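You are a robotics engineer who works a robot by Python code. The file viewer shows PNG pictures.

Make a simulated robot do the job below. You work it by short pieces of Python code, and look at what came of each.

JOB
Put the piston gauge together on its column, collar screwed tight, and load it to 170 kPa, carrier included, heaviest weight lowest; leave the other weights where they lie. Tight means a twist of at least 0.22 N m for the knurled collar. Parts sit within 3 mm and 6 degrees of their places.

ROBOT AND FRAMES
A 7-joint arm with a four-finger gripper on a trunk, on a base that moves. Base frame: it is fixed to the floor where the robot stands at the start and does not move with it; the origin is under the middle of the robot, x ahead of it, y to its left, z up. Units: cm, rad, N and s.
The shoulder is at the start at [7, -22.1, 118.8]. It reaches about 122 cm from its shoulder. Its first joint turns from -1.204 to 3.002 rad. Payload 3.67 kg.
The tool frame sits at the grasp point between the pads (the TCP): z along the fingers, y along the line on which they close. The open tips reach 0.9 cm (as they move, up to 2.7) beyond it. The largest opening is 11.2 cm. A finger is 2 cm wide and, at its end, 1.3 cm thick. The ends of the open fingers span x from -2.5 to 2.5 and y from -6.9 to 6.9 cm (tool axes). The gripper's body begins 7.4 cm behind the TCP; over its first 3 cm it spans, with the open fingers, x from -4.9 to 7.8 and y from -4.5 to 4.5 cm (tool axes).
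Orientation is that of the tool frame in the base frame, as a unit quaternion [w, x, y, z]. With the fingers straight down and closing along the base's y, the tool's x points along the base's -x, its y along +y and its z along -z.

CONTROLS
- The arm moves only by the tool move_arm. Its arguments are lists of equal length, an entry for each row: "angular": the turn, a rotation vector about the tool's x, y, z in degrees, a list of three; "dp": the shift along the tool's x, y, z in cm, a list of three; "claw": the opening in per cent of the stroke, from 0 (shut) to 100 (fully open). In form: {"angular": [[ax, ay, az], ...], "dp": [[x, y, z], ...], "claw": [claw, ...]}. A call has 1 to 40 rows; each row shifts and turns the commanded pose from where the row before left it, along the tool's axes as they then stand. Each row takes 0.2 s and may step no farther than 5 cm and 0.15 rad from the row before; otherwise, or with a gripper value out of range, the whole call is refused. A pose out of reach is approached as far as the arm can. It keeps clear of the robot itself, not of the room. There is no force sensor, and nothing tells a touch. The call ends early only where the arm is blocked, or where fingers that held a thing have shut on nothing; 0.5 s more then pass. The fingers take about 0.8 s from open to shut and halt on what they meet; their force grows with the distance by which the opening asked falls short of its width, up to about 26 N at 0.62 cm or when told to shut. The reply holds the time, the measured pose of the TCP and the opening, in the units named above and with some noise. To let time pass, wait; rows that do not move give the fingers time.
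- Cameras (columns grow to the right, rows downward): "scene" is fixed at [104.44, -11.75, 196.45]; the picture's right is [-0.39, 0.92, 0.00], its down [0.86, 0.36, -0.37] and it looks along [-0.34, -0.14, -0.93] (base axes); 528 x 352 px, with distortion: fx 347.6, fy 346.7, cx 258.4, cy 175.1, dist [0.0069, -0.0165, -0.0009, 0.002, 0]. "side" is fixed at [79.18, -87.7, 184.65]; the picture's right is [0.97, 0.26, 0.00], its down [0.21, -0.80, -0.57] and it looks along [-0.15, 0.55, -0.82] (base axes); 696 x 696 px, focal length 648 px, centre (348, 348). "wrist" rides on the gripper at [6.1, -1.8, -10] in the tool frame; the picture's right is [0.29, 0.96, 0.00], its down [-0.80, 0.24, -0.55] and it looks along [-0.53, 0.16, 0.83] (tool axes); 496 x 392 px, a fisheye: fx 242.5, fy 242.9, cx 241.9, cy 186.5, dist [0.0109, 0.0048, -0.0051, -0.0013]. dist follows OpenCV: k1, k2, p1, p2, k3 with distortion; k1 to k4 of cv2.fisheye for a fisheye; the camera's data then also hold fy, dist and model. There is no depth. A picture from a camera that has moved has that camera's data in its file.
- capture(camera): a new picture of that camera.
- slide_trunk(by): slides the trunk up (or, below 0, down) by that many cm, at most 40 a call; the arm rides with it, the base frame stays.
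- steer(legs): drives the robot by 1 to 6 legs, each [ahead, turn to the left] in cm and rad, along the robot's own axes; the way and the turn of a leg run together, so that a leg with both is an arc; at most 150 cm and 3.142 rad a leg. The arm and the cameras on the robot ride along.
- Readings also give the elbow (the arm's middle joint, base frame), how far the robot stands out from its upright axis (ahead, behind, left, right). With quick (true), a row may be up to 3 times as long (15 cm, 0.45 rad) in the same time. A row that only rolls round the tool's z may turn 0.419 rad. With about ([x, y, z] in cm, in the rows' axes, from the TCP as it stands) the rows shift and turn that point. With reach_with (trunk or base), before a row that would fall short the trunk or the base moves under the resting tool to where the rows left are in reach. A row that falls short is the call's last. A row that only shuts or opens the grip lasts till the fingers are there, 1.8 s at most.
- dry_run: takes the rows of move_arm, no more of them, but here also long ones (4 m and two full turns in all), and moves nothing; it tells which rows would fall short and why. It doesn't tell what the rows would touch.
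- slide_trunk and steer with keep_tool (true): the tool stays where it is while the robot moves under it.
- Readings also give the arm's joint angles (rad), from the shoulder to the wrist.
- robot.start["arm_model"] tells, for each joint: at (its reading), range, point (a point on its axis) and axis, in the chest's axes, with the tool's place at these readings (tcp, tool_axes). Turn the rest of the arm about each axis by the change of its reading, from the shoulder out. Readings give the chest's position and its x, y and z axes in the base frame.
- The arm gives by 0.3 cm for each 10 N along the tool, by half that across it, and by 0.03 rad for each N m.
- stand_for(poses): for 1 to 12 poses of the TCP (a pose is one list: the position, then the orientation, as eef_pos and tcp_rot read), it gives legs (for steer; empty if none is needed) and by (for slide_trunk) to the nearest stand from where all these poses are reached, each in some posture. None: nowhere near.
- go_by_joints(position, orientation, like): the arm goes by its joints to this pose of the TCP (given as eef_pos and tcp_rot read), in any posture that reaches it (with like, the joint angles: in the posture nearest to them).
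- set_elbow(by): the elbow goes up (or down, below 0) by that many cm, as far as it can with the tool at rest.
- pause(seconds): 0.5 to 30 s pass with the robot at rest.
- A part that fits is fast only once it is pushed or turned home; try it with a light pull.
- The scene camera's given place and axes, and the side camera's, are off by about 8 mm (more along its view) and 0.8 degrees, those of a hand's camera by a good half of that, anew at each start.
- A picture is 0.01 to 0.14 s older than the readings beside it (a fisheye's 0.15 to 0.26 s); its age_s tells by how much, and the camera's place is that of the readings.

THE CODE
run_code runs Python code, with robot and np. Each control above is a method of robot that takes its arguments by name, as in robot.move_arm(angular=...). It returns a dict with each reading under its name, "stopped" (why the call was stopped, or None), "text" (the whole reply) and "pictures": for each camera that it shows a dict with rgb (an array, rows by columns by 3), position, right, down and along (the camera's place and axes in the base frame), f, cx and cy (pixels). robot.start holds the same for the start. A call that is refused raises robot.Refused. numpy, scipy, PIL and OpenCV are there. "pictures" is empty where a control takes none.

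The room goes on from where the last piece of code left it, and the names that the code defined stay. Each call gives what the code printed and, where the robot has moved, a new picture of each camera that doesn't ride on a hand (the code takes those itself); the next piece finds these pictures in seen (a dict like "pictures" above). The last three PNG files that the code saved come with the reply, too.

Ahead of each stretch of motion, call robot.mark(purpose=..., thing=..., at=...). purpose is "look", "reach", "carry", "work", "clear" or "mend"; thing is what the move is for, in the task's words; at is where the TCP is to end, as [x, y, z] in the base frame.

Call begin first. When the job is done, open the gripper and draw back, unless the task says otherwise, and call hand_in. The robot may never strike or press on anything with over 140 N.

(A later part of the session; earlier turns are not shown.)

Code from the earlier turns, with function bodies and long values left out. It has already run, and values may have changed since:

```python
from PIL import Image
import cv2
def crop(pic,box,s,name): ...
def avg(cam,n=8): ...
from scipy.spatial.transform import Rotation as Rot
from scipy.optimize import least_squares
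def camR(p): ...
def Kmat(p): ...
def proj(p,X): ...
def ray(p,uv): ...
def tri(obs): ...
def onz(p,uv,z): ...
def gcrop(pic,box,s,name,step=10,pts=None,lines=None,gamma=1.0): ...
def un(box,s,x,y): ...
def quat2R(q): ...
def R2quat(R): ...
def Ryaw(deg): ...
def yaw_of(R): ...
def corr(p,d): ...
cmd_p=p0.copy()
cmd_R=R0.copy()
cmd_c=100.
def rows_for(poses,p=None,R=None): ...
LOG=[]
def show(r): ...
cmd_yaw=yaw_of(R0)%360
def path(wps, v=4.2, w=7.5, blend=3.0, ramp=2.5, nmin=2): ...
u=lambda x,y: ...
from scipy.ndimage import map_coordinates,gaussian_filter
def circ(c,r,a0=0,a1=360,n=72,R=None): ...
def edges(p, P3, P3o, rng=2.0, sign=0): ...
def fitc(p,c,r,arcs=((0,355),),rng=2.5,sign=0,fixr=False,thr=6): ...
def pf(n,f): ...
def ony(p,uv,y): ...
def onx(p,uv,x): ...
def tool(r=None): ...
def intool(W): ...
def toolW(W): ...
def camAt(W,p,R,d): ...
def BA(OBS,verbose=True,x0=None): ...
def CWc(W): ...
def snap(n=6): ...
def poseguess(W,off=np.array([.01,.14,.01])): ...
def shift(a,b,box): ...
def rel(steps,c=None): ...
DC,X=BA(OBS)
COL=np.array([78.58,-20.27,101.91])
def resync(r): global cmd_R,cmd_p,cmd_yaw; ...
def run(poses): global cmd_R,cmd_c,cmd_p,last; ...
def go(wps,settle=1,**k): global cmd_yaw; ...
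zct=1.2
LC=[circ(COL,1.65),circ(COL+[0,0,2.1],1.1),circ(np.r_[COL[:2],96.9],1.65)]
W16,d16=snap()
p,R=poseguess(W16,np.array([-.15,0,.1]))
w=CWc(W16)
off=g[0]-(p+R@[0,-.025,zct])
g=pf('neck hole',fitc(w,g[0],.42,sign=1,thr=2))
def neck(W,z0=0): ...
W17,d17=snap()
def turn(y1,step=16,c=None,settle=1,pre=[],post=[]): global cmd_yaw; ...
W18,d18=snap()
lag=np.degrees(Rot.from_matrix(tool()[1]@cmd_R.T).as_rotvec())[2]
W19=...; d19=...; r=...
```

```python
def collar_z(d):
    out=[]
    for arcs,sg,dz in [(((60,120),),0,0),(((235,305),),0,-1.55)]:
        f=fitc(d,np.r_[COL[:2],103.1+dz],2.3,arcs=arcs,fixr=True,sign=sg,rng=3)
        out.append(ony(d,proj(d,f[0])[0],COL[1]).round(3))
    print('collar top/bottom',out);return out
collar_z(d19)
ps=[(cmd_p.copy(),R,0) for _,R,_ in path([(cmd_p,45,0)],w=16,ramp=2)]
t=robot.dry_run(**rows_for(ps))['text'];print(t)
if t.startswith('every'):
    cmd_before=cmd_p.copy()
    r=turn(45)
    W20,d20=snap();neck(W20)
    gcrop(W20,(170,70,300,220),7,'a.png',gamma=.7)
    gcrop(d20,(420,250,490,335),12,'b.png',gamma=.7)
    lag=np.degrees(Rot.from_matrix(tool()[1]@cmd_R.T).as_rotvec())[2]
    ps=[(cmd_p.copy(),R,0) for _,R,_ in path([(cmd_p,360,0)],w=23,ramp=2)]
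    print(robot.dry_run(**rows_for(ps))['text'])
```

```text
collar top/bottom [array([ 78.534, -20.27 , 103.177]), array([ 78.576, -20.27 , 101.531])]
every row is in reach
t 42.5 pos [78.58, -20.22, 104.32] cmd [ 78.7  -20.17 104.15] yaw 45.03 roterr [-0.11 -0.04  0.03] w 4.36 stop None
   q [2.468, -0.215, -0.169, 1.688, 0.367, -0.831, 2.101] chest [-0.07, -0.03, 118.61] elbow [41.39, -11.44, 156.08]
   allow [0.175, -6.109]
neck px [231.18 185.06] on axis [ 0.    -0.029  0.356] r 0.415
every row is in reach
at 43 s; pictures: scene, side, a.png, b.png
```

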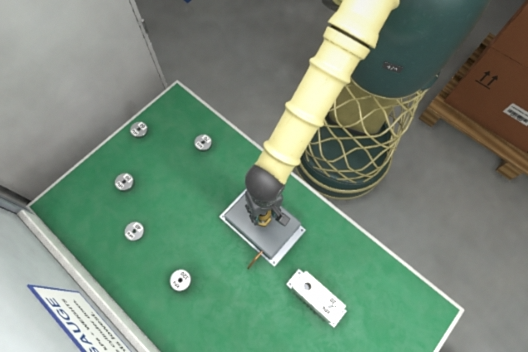

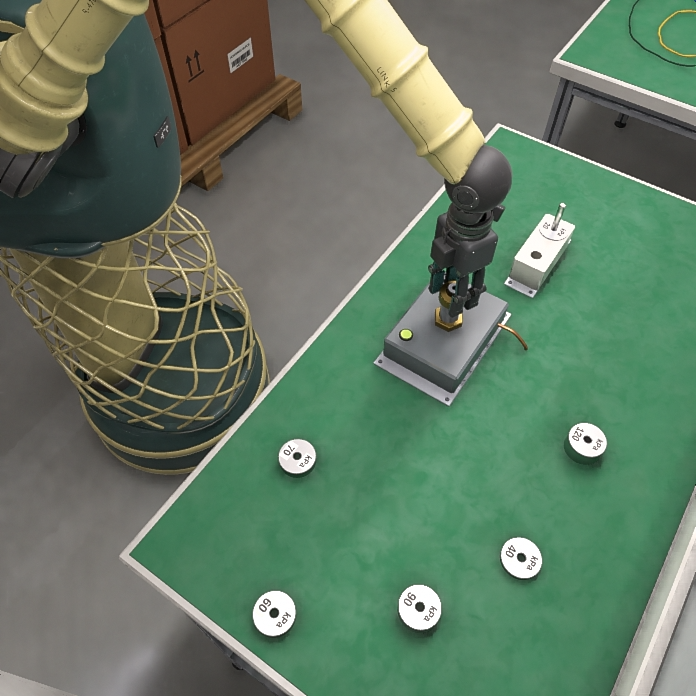

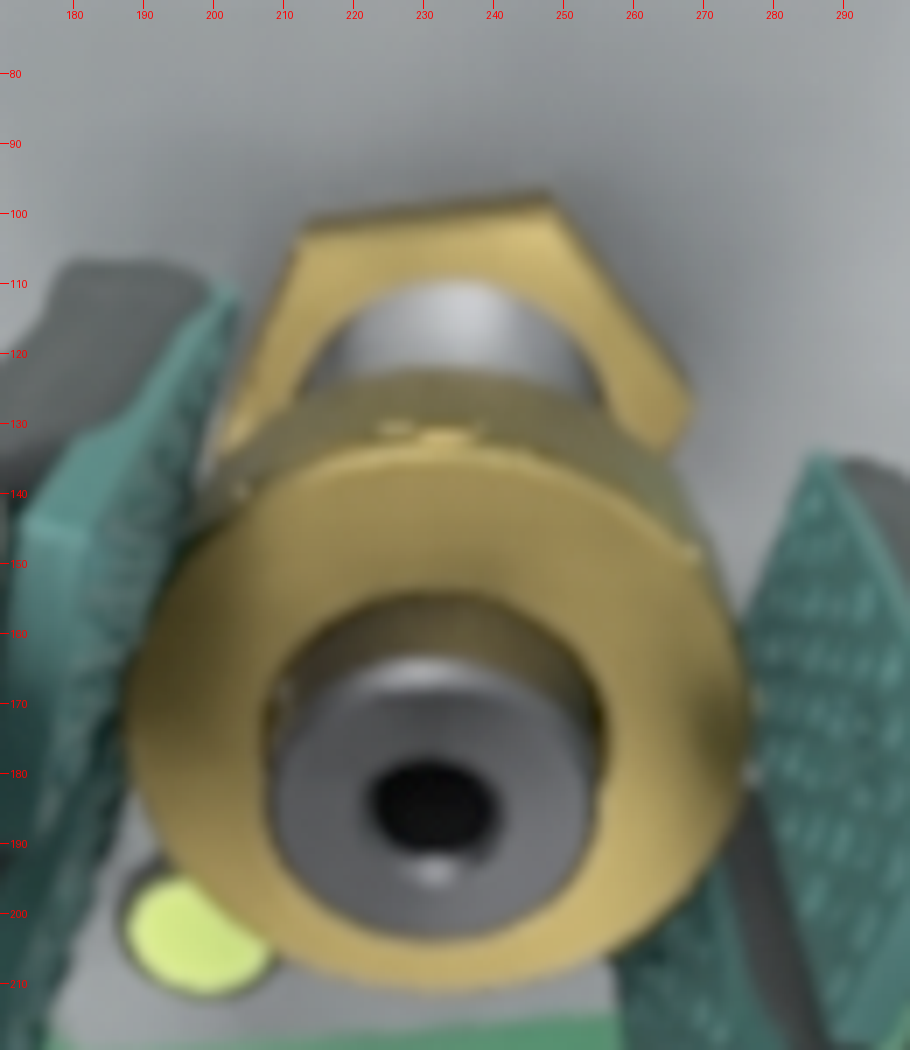

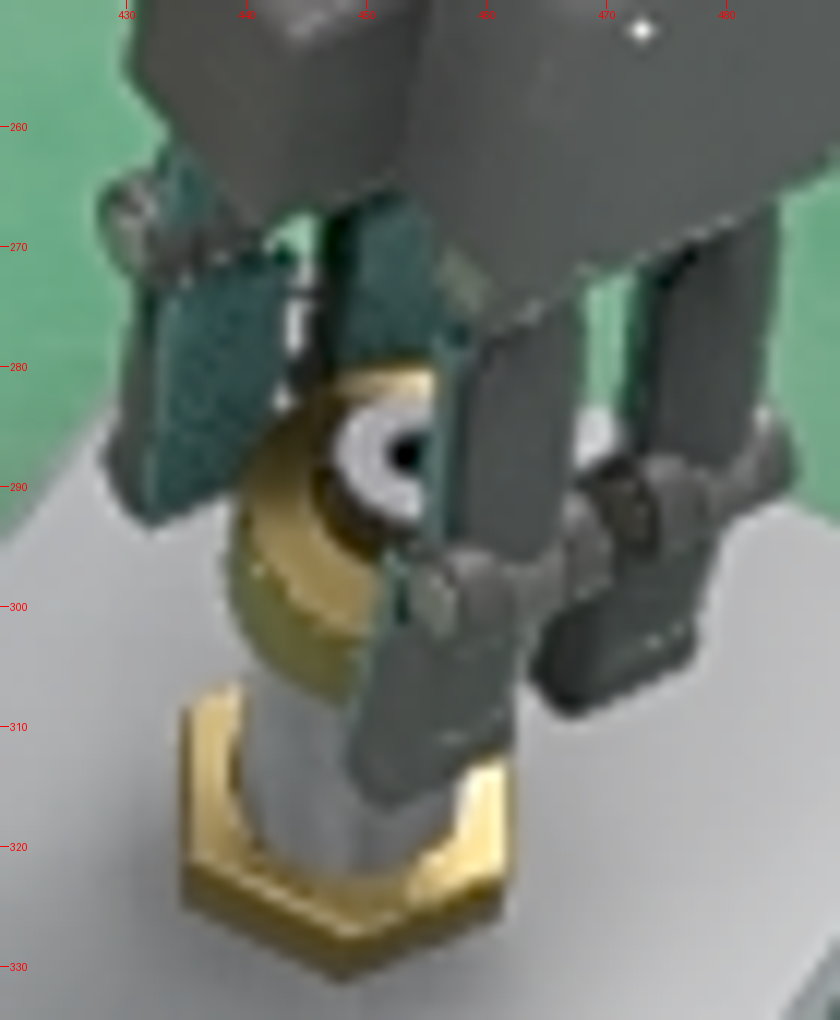

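```python
def lagdeg(): return np.degrees(Rot.from_matrix(tool()[1]@cmd_R.T).as_rotvec())[2]
def rewind(y=360,dz=0):
    global cmd_yaw
    q=cmd_p+[0,0,dz]
    ps=[(cmd_p.copy(),cmd_R,53)]
    rs=[R for _,R,_ in path([(cmd_p,y,0)],w=23,ramp=2)]
    ps+=[(q,R,53) for R in rs]+[(q,rs[-1],44),(q,rs[-1],0),(q,rs[-1],0)]
    r=run(ps)
    if not r['stopped']:cmd_yaw=y
    return r
r=rewind(360,-.25)
W21,d21=snap();neck(W21)
pics=[]
for i,y in enumerate((255,150,45)):
    if r['stopped']:break
    pre=[]
    ps=[(cmd_p+[0,0,-.05],R,0) for _,R,_ in path([(cmd_p,y,0)],w=16,ramp=2)];ps.append(ps[-1])
    r=run(ps)
    if r['stopped']:break
    cmd_yaw=y
    Wn,dn=snap();neck(Wn);pics.append((Wn,dn));print('lag',lagdeg())
    if lagdeg()>.6:break
gcrop(Wn,(170,70,300,220),7,'a.png',gamma=.7)
gcrop(dn,(420,250,490,335),12,'b.png',gamma=.7)
```

```text
t 47.7 pos [78.53, -20.16, 104.04] cmd [ 78.7  -20.17 103.9 ] yaw -0.34 roterr [-0.   -0.11 -0.34] w 4.36 stop None
   q [2.194, 0.613, 0.81, 1.691, -1.084, -1.189, -2.351] chest [0.08, -0.09, 118.75] elbow [44.35, -49.79, 142.55]
neck px [230.91 188.39] on axis [ 0.    -0.035  0.073] r 0.407
t 49.9 pos [78.56, -20.15, 103.89] cmd [ 78.7  -20.17 103.85] yaw -104.95 roterr [-0.16  0.02  0.05] w 4.36 stop None
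   q [2.346, 0.44, 0.525, 1.686, -0.824, -1.005, -0.674] chest [-0.03, -0.04, 118.65] elbow [43.37, -42.81, 149.99]
neck px [231.07 191.8 ] on axis [ 0.    -0.02  -0.197] r 0.496
lag 0.04634373433735361
t 52.0 pos [78.59, -20.14, 103.82] cmd [ 78.7  -20.17 103.8 ] yaw 149.62 roterr [-0.28 -0.16 -0.38] w 4.36 stop None
   q [2.461, 0.138, 0.176, 1.691, -0.309, -0.808, 0.798] chest [0.06, 0.01, 118.74] elbow [42.42, -28.58, 156.5]
neck px [233.02 191.12] on axis [ 0.     0.071 -0.107] r 0.416
lag -0.3795733272392954
t 54.1 pos [78.52, -20.15, 103.79] cmd [ 78.7  -20.17 103.75] yaw 44.77 roterr [-0.06 -0.15 -0.23] w 4.36 stop None
   q [2.463, -0.209, -0.164, 1.691, 0.365, -0.819, 2.107] chest [0.07, 0.01, 118.71] elbow [41.78, -11.78, 156.08]
neck px [231.01 190.51] on axis [ 0.    -0.025 -0.097] r 0.409
lag -0.2272687226588216
at 54 s; pictures: scene, side, a.png, b.png
```

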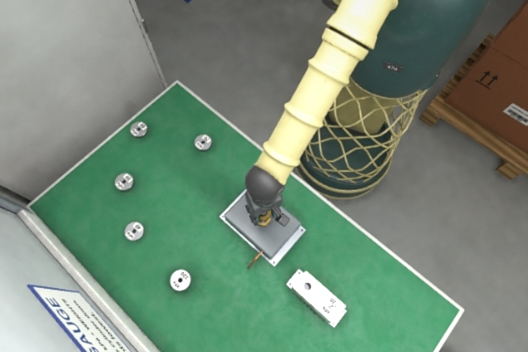

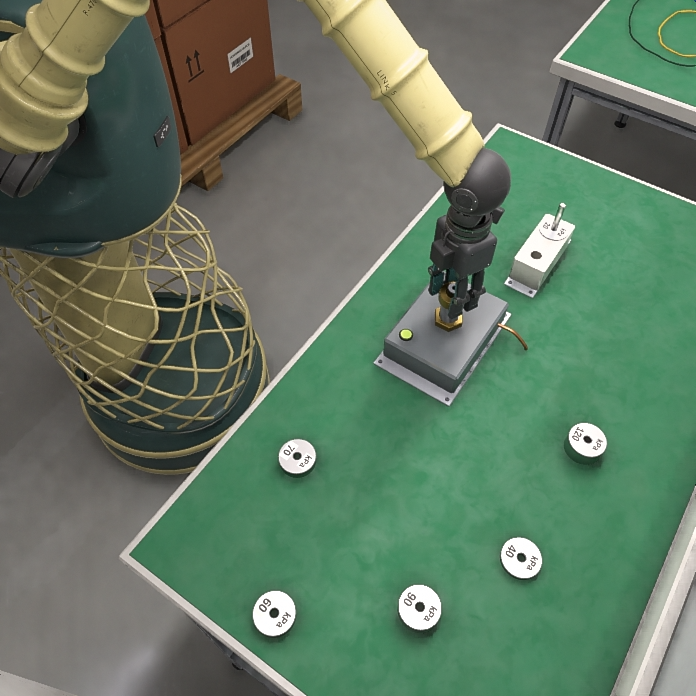

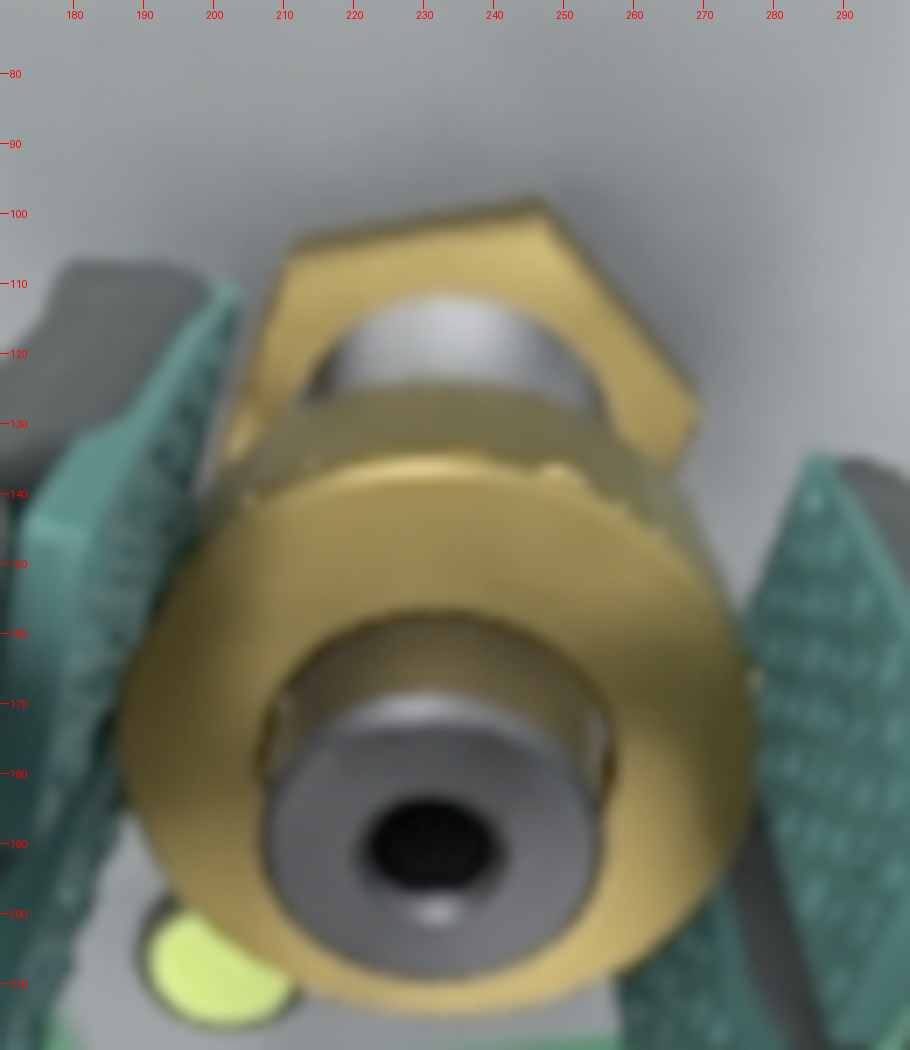

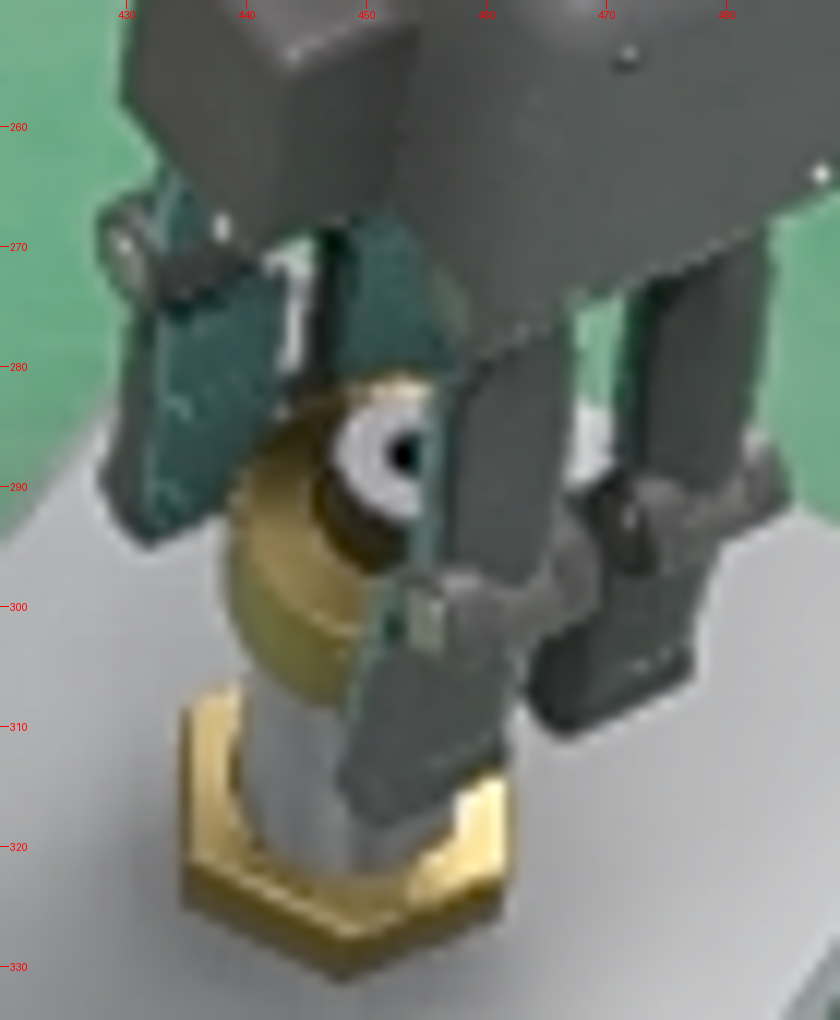

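```python
def ctop(W):
    t=intool(W);f=fitc(t,[0,0,.95],2.28,arcs=((130,215),),fixr=True,rng=3);g=fitc(t,[0,0,.95],1.25,arcs=((-80,50),),fixr=True,rng=3,sign=1,thr=3)
    a=onx(t,proj(t,f[0])[0],0)[2];b=onx(t,proj(t,g[0])[0],0)[2]
    n=neck(W);h=fitc(t,n,1.08,arcs=((120,215),),fixr=True,rng=3);c=onx(t,proj(t,h[0])[0],0)[2]
    print('   collar top in tool %.3f %.3f neck %.3f  neck above collar %.3f'%(a,b,c,a-c))
for W in [W17,W18,W19,W20,W21]+[a for a,b in pics]:ctop(W)
def stroke(ys,dz=-.058):
    global cmd_yaw,Wn,dn
    for y in ys:
        ps=[(cmd_p+[0,0,dz],R,0) for _,R,_ in path([(cmd_p,y,0)],w=16,ramp=2)];ps.append(ps[-1])
        r=run(ps)
        if not r['stopped']:cmd_yaw=y
        Wn,dn=snap();ctop(Wn);pics.append((Wn,dn));print('lag',lagdeg())
        if lagdeg()>.5 or r['stopped']:break
r=rewind(360,0)
if not r['stopped']: stroke((255,150,45))
gcrop(Wn,(170,70,300,230),7,'a.png',gamma=.7)
gcrop(dn,(420,250,490,335),12,'b.png',gamma=.7)
```

```text
neck px [230.53 182.57] on axis [ 0.    -0.067  0.557] r 0.415
   collar top in tool 1.352 1.262 neck 0.370  neck above collar 0.982
neck px [231.16 186.69] on axis [ 0.    -0.026  0.217] r 0.483
   collar top in tool 1.302 1.112 neck 0.255  neck above collar 1.047
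neck px [231.7  184.85] on axis [ 0.    -0.004  0.384] r 0.408
   collar top in tool 1.314 1.136 neck 0.253  neck above collar 1.061
neck px [231.18 185.06] on axis [ 0.    -0.029  0.356] r 0.415
   collar top in tool 1.292 1.135 neck 0.225  neck above collar 1.068
neck px [230.91 188.39] on axis [ 0.    -0.035  0.073] r 0.407
   collar top in tool 0.924 0.973 neck -0.061  neck above collar 0.985
neck px [231.07 191.8 ] on axis [ 0.    -0.02  -0.197] r 0.496
   collar top in tool 0.899 0.942 neck -0.155  neck above collar 1.054
neck px [233.02 191.12] on axis [ 0.     0.071 -0.107] r 0.416
   collar top in tool 0.934 0.957 neck -0.193  neck above collar 1.127
neck px [231.01 190.51] on axis [ 0.    -0.025 -0.097] r 0.409
   collar top in tool 0.889 0.941 neck -0.223  neck above collar 1.111
t 59.3 pos [78.56, -20.14, 103.75] cmd [ 78.7  -20.17 103.75] yaw 0.00 roterr [0. 0. 0.] w 4.42 stop None
   q [2.185, 0.614, 0.819, 1.688, -1.091, -1.194, -2.351] chest [0.06, 0.02, 118.78] elbow [44.49, -50.2, 142.19]
t 61.5 pos [78.6, -20.19, 103.77] cmd [ 78.7  -20.17 103.69] yaw -105.11 roterr [-0.16  0.02 -0.11] w 4.42 stop None
   q [2.339, 0.45, 0.538, 1.689, -0.843, -1.007, -0.656] chest [0.09, 0.03, 118.73] elbow [43.51, -42.98, 149.62]
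neck px [230.49 195.3 ] on axis [ 0.    -0.039 -0.477] r 0.481
   collar top in tool 0.983 0.819 neck -0.409  neck above collar 1.393
lag -0.11432723673448504
t 63.5 pos [78.62, -20.18, 103.67] cmd [ 78.7  -20.17 103.63] yaw 149.87 roterr [ 0.1  -0.5  -0.13] w 4.36 stop None
   q [2.457, 0.152, 0.187, 1.695, -0.33, -0.803, 0.808] chest [0.05, 0.04, 118.74] elbow [42.42, -29.48, 156.37]
neck px [231.61 196.  ] on axis [ 0.     0.013 -0.51 ] r 0.488
   collar top in tool 0.807 0.882 neck -0.522  neck above collar 1.329
lag -0.12846703143846114
t 65.8 pos [78.63, -20.18, 103.62] cmd [ 78.7  -20.17 103.58] yaw 44.92 roterr [ 0.03 -0.36 -0.08] w 4.36 stop None
   q [2.464, -0.192, -0.148, 1.693, 0.339, -0.806, 2.124] chest [0.08, 0.01, 118.69] elbow [41.81, -12.75, 156.26]
neck px [230.93 193.71] on axis [ 0.    -0.022 -0.348] r 0.411
   collar top in tool 0.935 0.877 neck -0.469  neck above collar 1.404
lag -0.07764833221312811
at 66 s; pictures: scene, side, a.png, b.png
```

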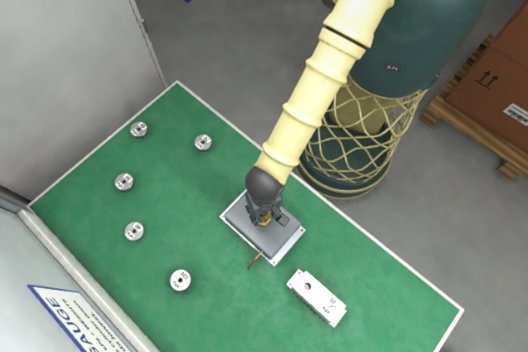

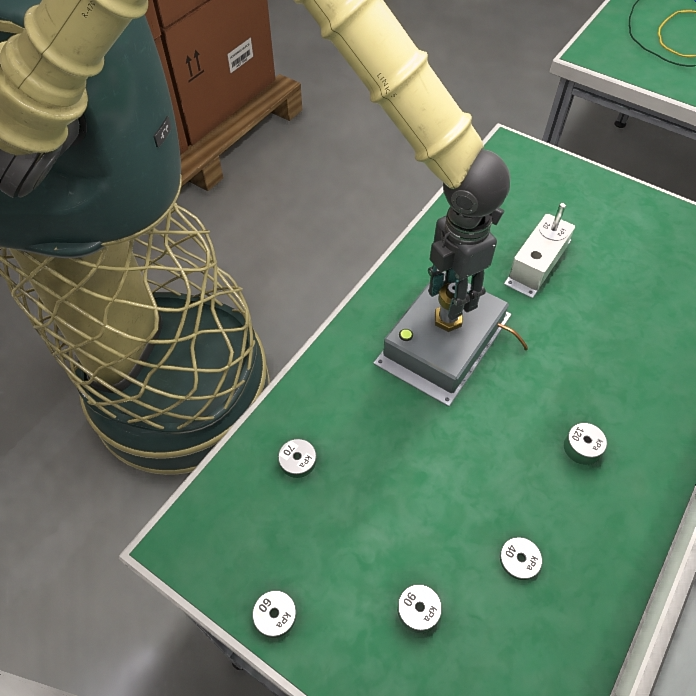

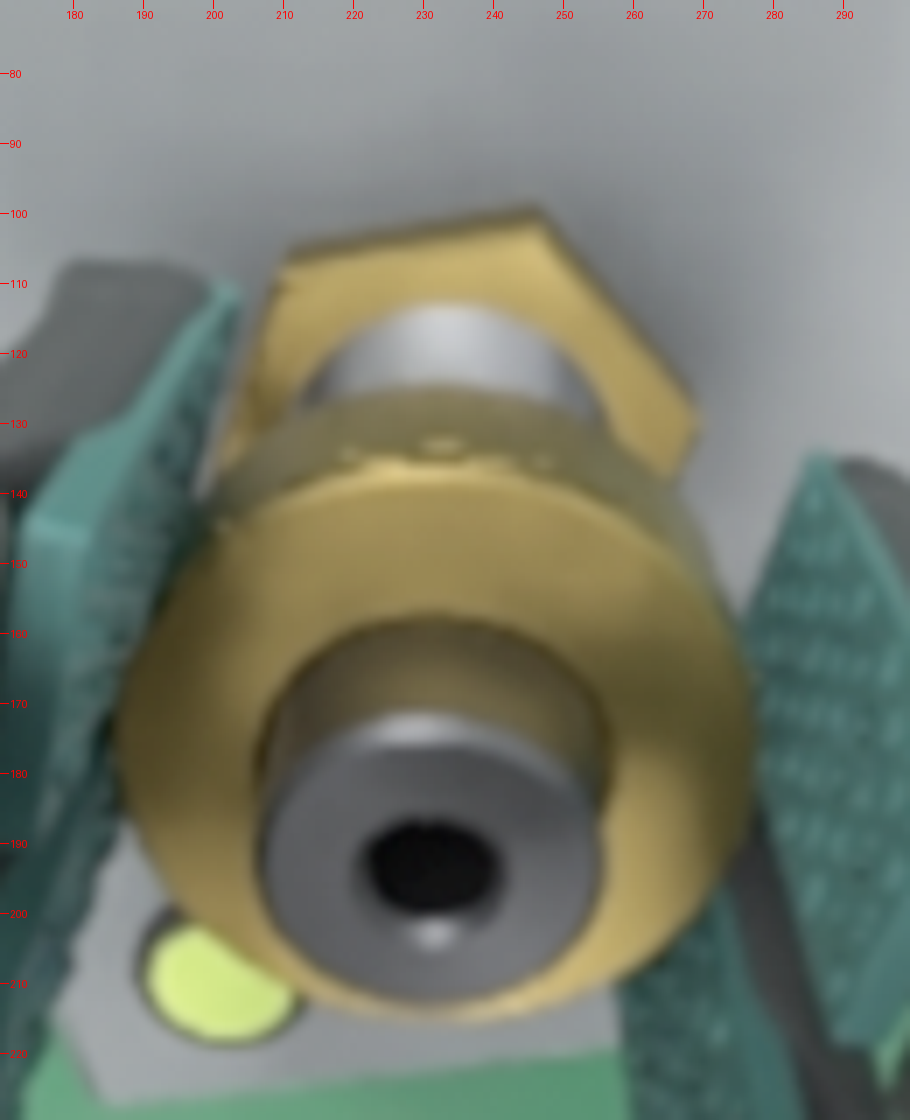

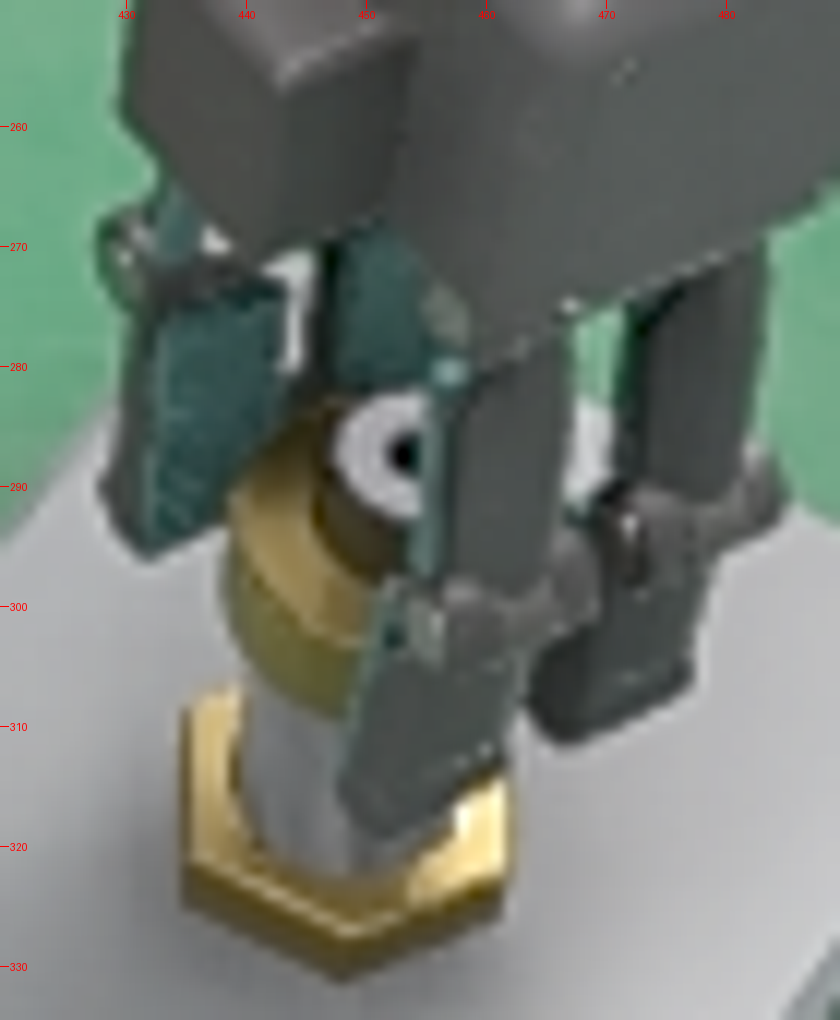

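```python
r=rewind(360,0)
if not r['stopped']: stroke((281,202,123,45),dz=-.04)
gcrop(Wn,(170,70,300,230),7,'a.png',gamma=.7)
gcrop(dn,(420,250,490,335),12,'b.png',gamma=.7)
```

```text
t 71.2 pos [78.55, -20.18, 103.62] cmd [ 78.7  -20.17 103.58] yaw 0.11 roterr [-0.11 -0.11  0.11] w 4.4 stop None
   q [2.18, 0.618, 0.826, 1.689, -1.1, -1.197, -2.349] chest [0.06, -0.01, 118.7] elbow [44.87, -50.17, 141.86]
t 73.0 pos [78.55, -20.18, 103.57] cmd [ 78.7  -20.17 103.54] yaw -78.97 roterr [-0.09  0.07  0.03] w 4.4 stop None
   q [2.293, 0.508, 0.623, 1.689, -0.93, -1.063, -1.061] chest [0.01, -0.06, 118.68] elbow [44.04, -45.79, 147.3]
neck px [230.08 195.74] on axis [ 0.    -0.057 -0.518] r 0.393
   collar top in tool 0.786 0.815 neck -0.611  neck above collar 1.397
lag 0.034271946557590464
t 74.8 pos [78.57, -20.11, 103.61] cmd [ 78.7  -20.17 103.5 ] yaw -157.63 roterr [ 0.2  -0.43  0.37] w 4.39 stop None
   q [2.405, 0.323, 0.372, 1.695, -0.635, -0.892, 0.117] chest [0.01, -0.06, 118.7] elbow [42.9, -37.13, 153.21]
neck px [231.14 198.74] on axis [ 0.    -0.003 -0.721] r 0.489
   collar top in tool 0.754 0.796 neck -0.639  neck above collar 1.393
lag 0.3726564833345059
t 76.7 pos [78.56, -20.09, 103.64] cmd [ 78.7  -20.17 103.46] yaw 123.44 roterr [-0.06 -0.36  0.44] w 4.33 stop None
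   q [2.468, 0.077, 0.112, 1.695, -0.183, -0.784, 1.157] chest [0.1, -0.12, 118.79] elbow [42.42, -25.65, 157.13]
neck px [231.54 195.53] on axis [ 0.     0.009 -0.476] r 0.401
   collar top in tool 0.808 0.837 neck -0.568  neck above collar 1.375
lag 0.4372763808730938
t 78.7 pos [78.5, -20.25, 103.41] cmd [ 78.7  -20.17 103.42] yaw 45.39 roterr [-0.17 -0.19  0.39] w 4.45 stop None
   q [2.464, -0.18, -0.136, 1.693, 0.311, -0.803, 2.136] chest [0.06, -0.17, 118.75] elbow [42.07, -13.38, 156.3]
neck px [231.44 194.26] on axis [ 0.     0.002 -0.382] r 0.417
   collar top in tool 0.946 0.977 neck -0.532  neck above collar 1.477
lag 0.389510532598674
at 79 s; pictures: scene, side, a.png, b.png
```

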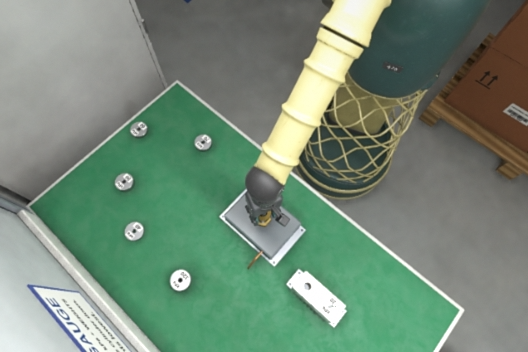

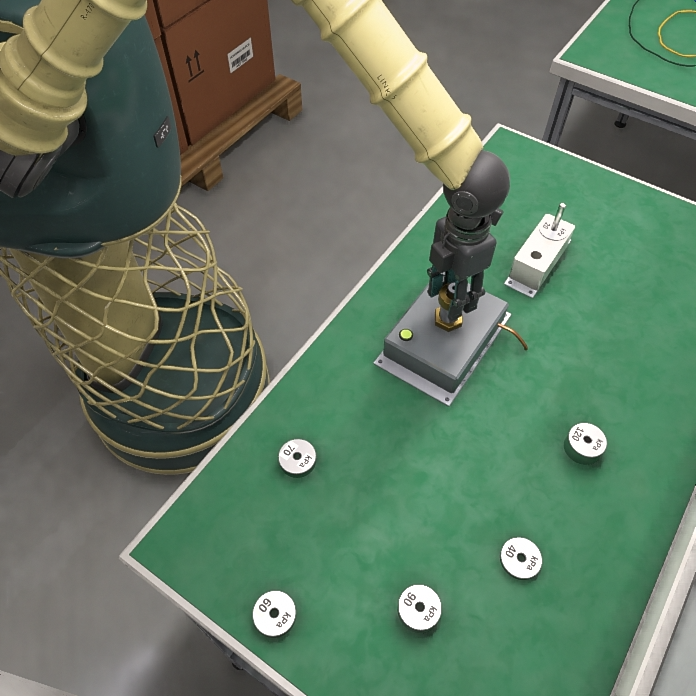

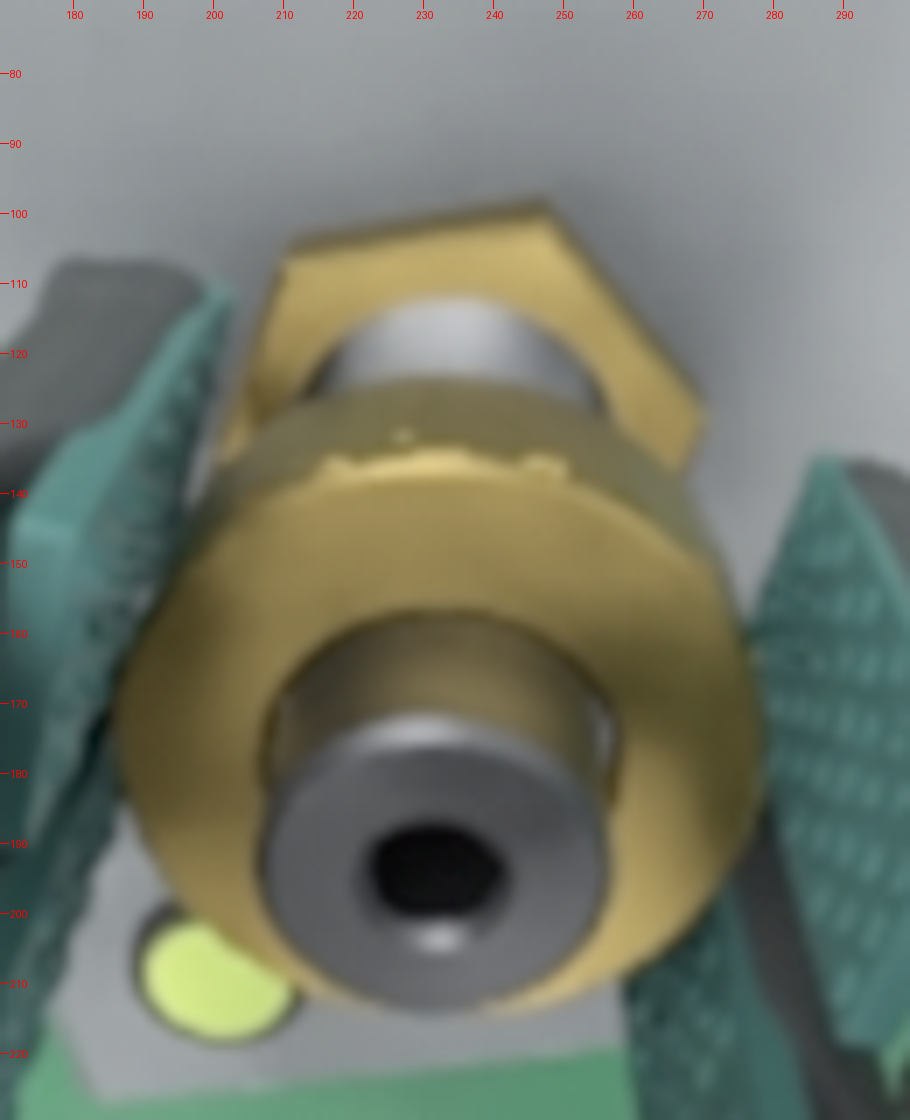

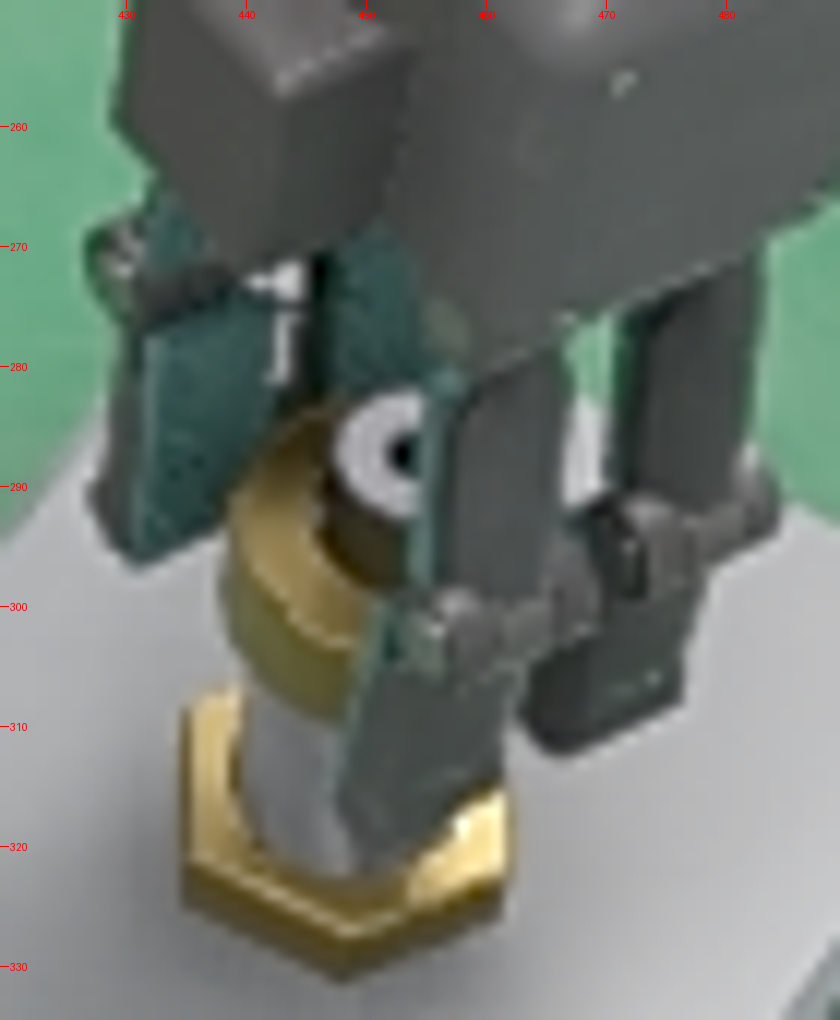

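```python
A=pics[5][0];B=pics[-1][0]
gcrop(B,(0,0,496,392),2,'a.png',step=20)
def relpose(A,B,zpl=90.1):
    # pose change between two wrist pictures from the table texture (dense), with the neck as a fixed point
    ga=gaussian_filter(A['rgb'][...,1].astype(float),1);gb=gaussian_filter(B['rgb'][...,1].astype(float),1)
    ga-=gaussian_filter(ga,6);gb-=gaussian_filter(gb,6)
    hsv=cv2.cvtColor(A['rgb'],cv2.COLOR_RGB2HSV);m=((hsv[...,0]>60)&(hsv[...,0]<78)&(hsv[...,1]>80)&(hsv[...,2]>70)).astype(np.uint8);m=cv2.erode(m,np.ones((15,15)))
    v,uu=np.nonzero(m);k=slice(None,None,3);v=v[k];uu=uu[k]
    cp,cR=A['cmd'];cp=cp+[-.12,0,.05];wa=camAt(A,cp,cR,DC['wrist']);d=ray(wa,np.c_[uu,v]);Q=wa['position']+d*((zpl-wa['position'][2])/d[:,2])[:,None]
    def res(x):
        wb=camAt(B,cp+x[:3],Rot.from_rotvec(x[3:]).as_matrix()@cR,DC['wrist']);q=proj(wb,Q)
        return map_coordinates(gb,[q[:,1],q[:,0]],order=3,mode='nearest')-ga[v,uu]
    s=least_squares(res,np.r_[0,0,B['cmd'][0][2]-A['cmd'][0][2],0,0,0],loss='soft_l1',f_scale=.5,x_scale=[.1]*3+[.003]*3)
    return s.x[:3].round(3),np.degrees(s.x[3:]).round(3),len(v),np.std(s.fun).round(3),np.std(ga[v,uu]).round(3)
print('s1->s3',relpose(A,W20));print('s2->s3',relpose(A,pics[2][0]));print('s4 vs s3',relpose(A,B))
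im=Image.new('RGB',(1440,1000))
for i,k in enumerate([5,6,7,8,9]): im.paste(gcrop(pics[k][1],(433,275,473,316),12,None,gamma=.7),((i%3)*480,(i//3)*500))
im.save('b.png')
```

```text
s1->s3 (array([-0.387,  0.27 ,  0.626]), array([-0.217, -0.479,  2.069]), 16091, np.float64(1.545), np.float64(1.874))
s2->s3 (array([-0.032,  0.011,  0.189]), array([-0.062,  0.11 ,  0.213]), 16091, np.float64(0.454), np.float64(1.874))
s4 vs s3 (array([-0.13 ,  0.003, -0.141]), array([-0.171, -0.007,  0.364]), 16091, np.float64(0.503), np.float64(1.874))
at 79 s; pictures: a.png, b.png
```

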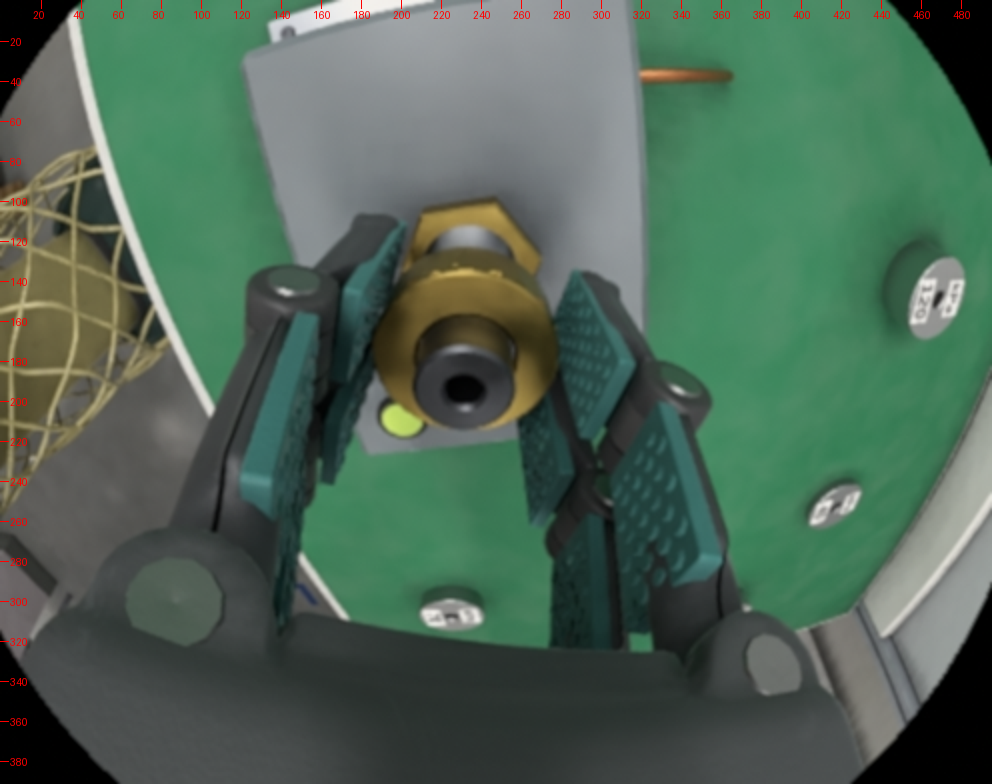

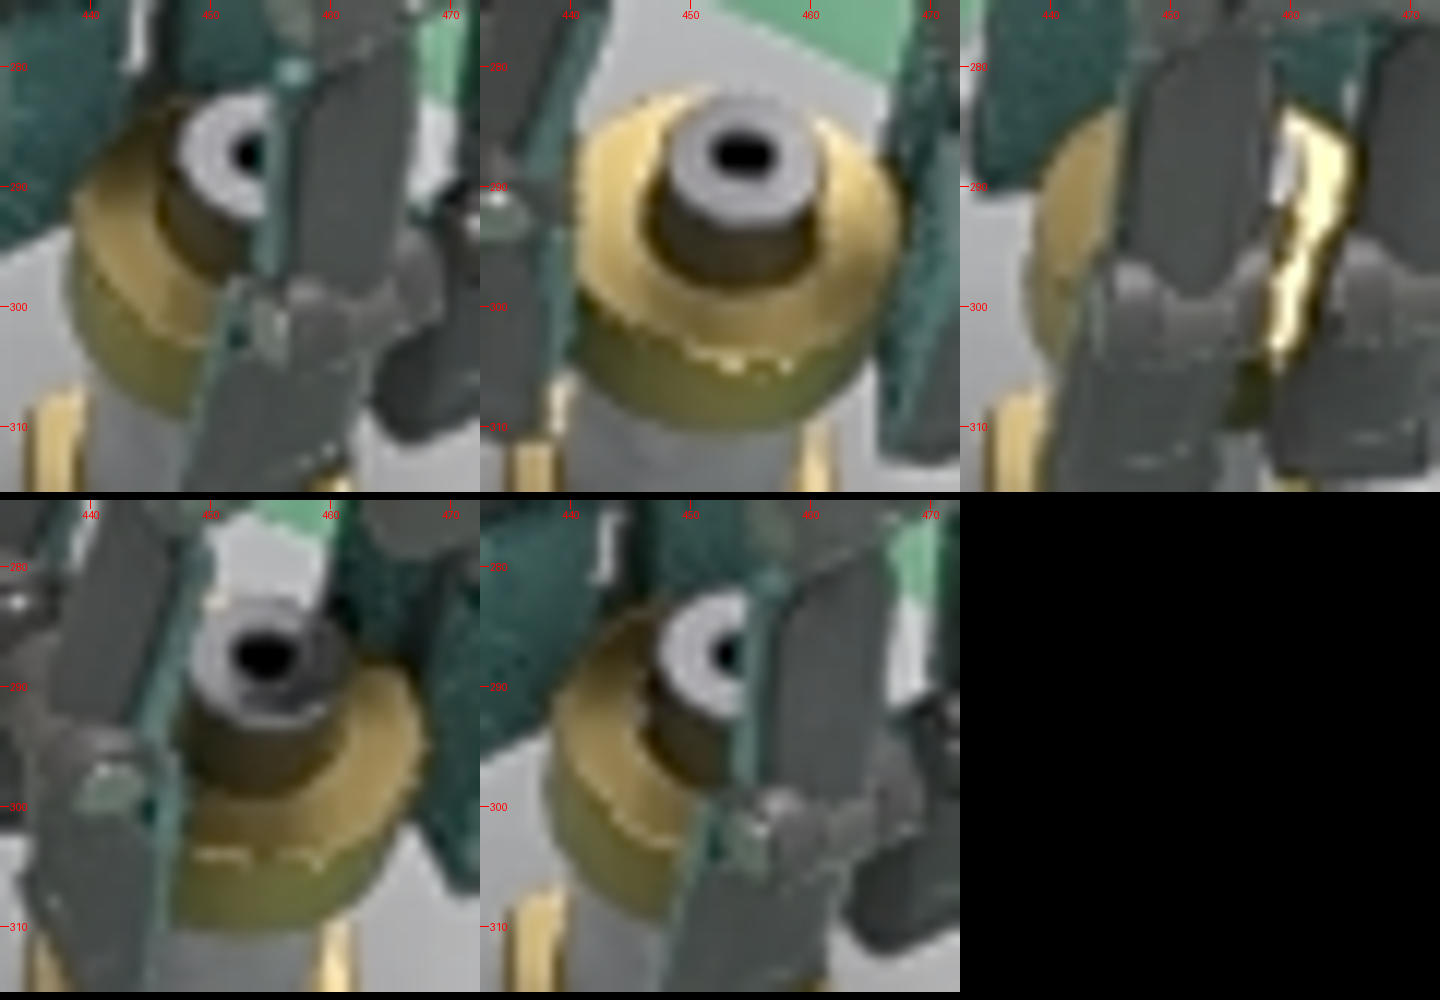

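```python
AM=robot.start['arm_model']
def FK(r):
    q=np.array(r['joint angles'])-AM['at'];T=np.eye(4)
    for a,pt,ax in zip(q,AM['point'],AM['axis']):
        Rr=Rot.from_rotvec(np.array(ax)/np.linalg.norm(ax)*a).as_matrix();M=np.eye(4);M[:3,:3]=Rr;M[:3,3]=pt-Rr@pt;T=T@M
    C=np.array(r['chest axes']).T
    return r['chest position']+C@(T[:3,:3]@AM['tcp']+T[:3,3]),C@T[:3,:3]@np.array(AM['tool_axes']).T
for cp,cR,cc,r in LOG:
    p,R=FK(r);print(r['time'],'yaw %6.1f'%(yaw_of(cR)%360),'fk',np.degrees(Rot.from_matrix(R@cR.T).as_rotvec()).round(2),'read',np.degrees(Rot.from_matrix(tool(r)[1]@cR.T).as_rotvec()).round(2),(p-cp).round(2),(tool(r)[0]-cp).round(2),r['width'])
for nm,d in [('19',d19),('20',d20)]+[(str(i),b) for i,(a,b) in enumerate(pics)]:
    out=[]
    for arcs in (((205,245),),((250,300),)):
        c=np.r_[COL[:2],101.3];e,wt_=edges(d,circ(c,2.3,*arcs[0],15),circ(c,2.35,*arcs[0],15),2.5)
        zs=[]
        for uv in e[wt_>10]:
            zz=np.linspace(100,103,301);rr=[np.linalg.norm(onz(d,uv,z)[:2]-COL[:2]) for z in (100.8,101.8)];zs.append(100.8+(2.3-rr[0])/(rr[1]-rr[0]))
        out.append((round(float(np.median(zs)),3),round(float(np.std(zs)),2),len(zs)) if zs else None)
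    print(nm,out)
```

```text
3.6 yaw  110.0 fk [-0.01 -0.12  0.4 ] read [0.   0.   0.36] [0.1  0.2  0.16] [0.1  0.23 0.01] 6.7
6.1 yaw   71.0 fk [-0.2  -0.07 -0.22] read [-0.35 -0.11 -0.12] [-0.03  0.11 -0.05] [-0.06  0.18 -0.09] 4.64
7.5 yaw   71.0 fk [-0.23  0.02 -0.21] read [-0.07  0.09 -0.22] [0.02 0.17 0.13] [ 0.01  0.03 -0.04] 3.74
8.1 yaw   71.0 fk [-0.29 -0.   -0.09] read [-0.35 -0.11 -0.12] [-0.02  0.18 -0.11] [0.12 0.13 0.04] 2.02
11.8 yaw  155.0 fk [ 0.12 -0.13  0.22] read [-0.05 -0.22  0.18] [-0.06  0.24 -0.09] [-0.06  0.19  0.12] 2.02
13.6 yaw  155.0 fk [ 0.11 -0.14  0.13] read [-0.05 -0.22  0.18] [-0.17  0.14  0.09] [-0.09  0.16  0.  ] 2.02
14.9 yaw  155.0 fk [0.   0.05 0.22] read [-0.09  0.14  0.04] [-0.07  0.33  0.01] [0.03 0.25 0.15] 2.02
16.4 yaw  155.0 fk [ 0.06 -0.34  0.21] read [ 0.06 -0.25  0.18] [-0.08  0.37  0.23] [-0.16  0.27  0.24] 2.02
17.2 yaw  155.0 fk [-0.07  0.19  0.23] read [0.02 0.11 0.18] [-0.13  0.33 -0.07] [-0.18  0.1   0.07] 3.78
21.0 yaw  240.0 fk [-0.24  0.17 -0.07] read [-0.06  0.1   0.  ] [0.04 0.03 0.14] [ 0.02  0.06 -0.04] 6.97
23.5 yaw  240.0 fk [ 0.25 -0.13  0.06] read [ 0.31 -0.08  0.1 ] [-0.    0.03  0.06] [-0.1   0.04 -0.08] 4.52
24.8 yaw  345.0 fk [  0.06   0.08 -88.52] read [ -0.09   0.27 -88.49] [-20.77 -32.01  -4.38] [-20.74 -32.01  -4.42] 0.04
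27.0 yaw  250.0 fk [ 0.12 -0.18  0.25] read [ 0.07 -0.09  0.21] [0.04 0.15 0.12] [-0.06 -0.14  0.09] 6.25
28.3 yaw  250.0 fk [ 0.07 -0.33  0.22] read [ 0.13 -0.19  0.21] [0.02 0.02 0.25] [0.11 0.01 0.11] 4.41
29.5 yaw  250.0 fk [ 0.16 -0.16  0.26] read [ 0.13 -0.19  0.21] [-0.14  0.1   0.13] [-0.03  0.06  0.16] 4.41
33.6 yaw  345.0 fk [-0.2  -0.36 -0.23] read [-0.17 -0.44 -0.17] [-0.27  0.03 -0.05] [-0.25  0.08  0.12] 4.41
34.9 yaw  345.0 fk [-0.26 -0.34 -0.16] read [-0.29 -0.42 -0.17] [-0.22 -0.01 -0.11] [-0.24 -0.11  0.07] 4.41
36.4 yaw  345.0 fk [-0.18 -0.42 -0.23] read [-0.09 -0.68 -0.29] [-0.27  0.16  0.19] [-0.21 -0.04  0.25] 4.41
38.7 yaw  225.0 fk [ 0.   -0.35 -0.  ] read [ 0.03 -0.36  0.03] [-0.23  0.12  0.31] [-0.14  0.02  0.17] 4.41
41.0 yaw  105.0 fk [-0.33 -0.19  0.12] read [-0.14 -0.18  0.11] [-0.23  0.05  0.21] [-0.09 -0.05  0.2 ] 4.41
42.5 yaw   45.0 fk [-0.23 -0.08  0.11] read [-0.11 -0.04  0.03] [-0.22  0.11  0.12] [-0.12 -0.05  0.17] 4.36
47.7 yaw  360.0 fk [-0.02 -0.1  -0.19] read [-0.   -0.11 -0.34] [-0.13 -0.08  0.11] [-0.17  0.01  0.14] 4.36
49.9 yaw  255.0 fk [-0.25 -0.01  0.1 ] read [-0.16  0.02  0.05] [-0.12  0.06  0.15] [-0.14  0.02  0.04] 4.36
52.0 yaw  150.0 fk [-0.23 -0.22 -0.36] read [-0.28 -0.16 -0.38] [-0.1   0.09  0.07] [-0.11  0.03  0.02] 4.36
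54.1 yaw   45.0 fk [-0.05 -0.21 -0.21] read [-0.06 -0.15 -0.23] [-0.08  0.12  0.09] [-0.18  0.02  0.04] 4.36
59.3 yaw  360.0 fk [-0.1  -0.04  0.01] read [0. 0. 0.] [-0.05  0.12  0.1 ] [-0.14  0.03  0.  ] 4.42
61.5 yaw  255.0 fk [-0.19 -0.22 -0.18] read [-0.16  0.02 -0.11] [-0.01  0.17  0.18] [-0.1  -0.02  0.08] 4.42
63.5 yaw  150.0 fk [ 0.   -0.38 -0.07] read [ 0.1  -0.5  -0.13] [-0.15  0.1  -0.03] [-0.08 -0.01  0.04] 4.36
65.8 yaw   45.0 fk [ 0.05 -0.43 -0.11] read [ 0.03 -0.36 -0.08] [-0.03  0.09  0.06] [-0.07 -0.01  0.04] 4.36
71.2 yaw  360.0 fk [-0.15 -0.17  0.13] read [-0.11 -0.11  0.11] [-0.03  0.05  0.1 ] [-0.15 -0.01  0.04] 4.4
73.0 yaw  281.0 fk [-0.1  -0.01  0.05] read [-0.09  0.07  0.03] [-0.14  0.04 -0.01] [-0.15 -0.01  0.03] 4.4
74.8 yaw  202.0 fk [ 0.14 -0.3   0.53] read [ 0.2  -0.43  0.37] [-0.23  0.14 -0.03] [-0.13  0.06  0.11] 4.39
76.7 yaw  123.0 fk [ 0.05 -0.22  0.46] read [-0.06 -0.36  0.44] [-0.14 -0.06  0.17] [-0.14  0.08  0.18] 4.33
78.7 yaw   45.0 fk [-0.17 -0.23  0.41] read [-0.17 -0.19  0.39] [-0.12 -0.17  0.18] [-0.2  -0.08 -0.01] 4.45
19 [(101.577, 0.3, 13), (101.509, 0.04, 15)]
20 [(101.474, 0.03, 14), (101.494, 0.31, 8)]
0 [(101.418, 0.29, 14), (101.455, 0.03, 15)]
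1 [(101.467, 0.59, 12), (101.107, 0.16, 6)]
2 [(101.313, 0.02, 14), (101.294, 0.3, 9)]
3 [(101.257, 0.18, 14), (101.248, 0.03, 15)]
4 [(102.021, 0.61, 9), (100.756, 0.22, 8)]
5 [(101.157, 0.02, 14), (101.195, 0.23, 6)]
6 [(101.126, 0.51, 15), (101.124, 0.03, 15)]
7 [(101.046, 0.43, 13), (101.124, 0.1, 7)]
8 [(101.826, 0.05, 3), (101.124, 0.2, 15)]
9 [(101.047, 0.03, 14), (101.053, 0.35, 7)]
at 79 s; pictures: none, as the robot has not moved
```

```python
ps=[(cmd_p.copy(),Ryaw(y),0) for y in (44,43,42,41.3,41)]
r=run(ps);cmd_yaw=41
print('fk',np.degrees(Rot.from_matrix(FK(r)[1]@cmd_R.T).as_rotvec()).round(2))
W22,d22=snap();ctop(W22)
im=Image.new('RGB',(1400,1000))
im.paste(gcrop(pics[-1][0],(195,110,265,160),10,None),(0,0));im.paste(gcrop(W22,(195,110,265,160),10,None),(0,500))
im.paste(gcrop(pics[-1][1],(433,275,473,316),12,None,gamma=.7),(720,0));im.paste(gcrop(d22,(433,275,473,316),12,None,gamma=.7),(720,500));im.save('a.png')
```

```text
t 79.9 pos [78.55, -20.2, 103.41] cmd [ 78.7  -20.17 103.42] yaw 40.86 roterr [-0.17 -0.19 -0.14] w 4.38 stop None
   q [2.461, -0.197, -0.152, 1.691, 0.339, -0.812, 2.196] chest [0.09, -0.16, 118.75] elbow [41.81, -12.58, 156.03]
fk [-0.25 -0.08 -0.19]
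neck px [231.7  194.97] on axis [ 0.     0.015 -0.431] r 0.405
   collar top in tool 0.800 0.928 neck -0.596  neck above collar 1.396
at 80 s; pictures: scene, side, a.png
```

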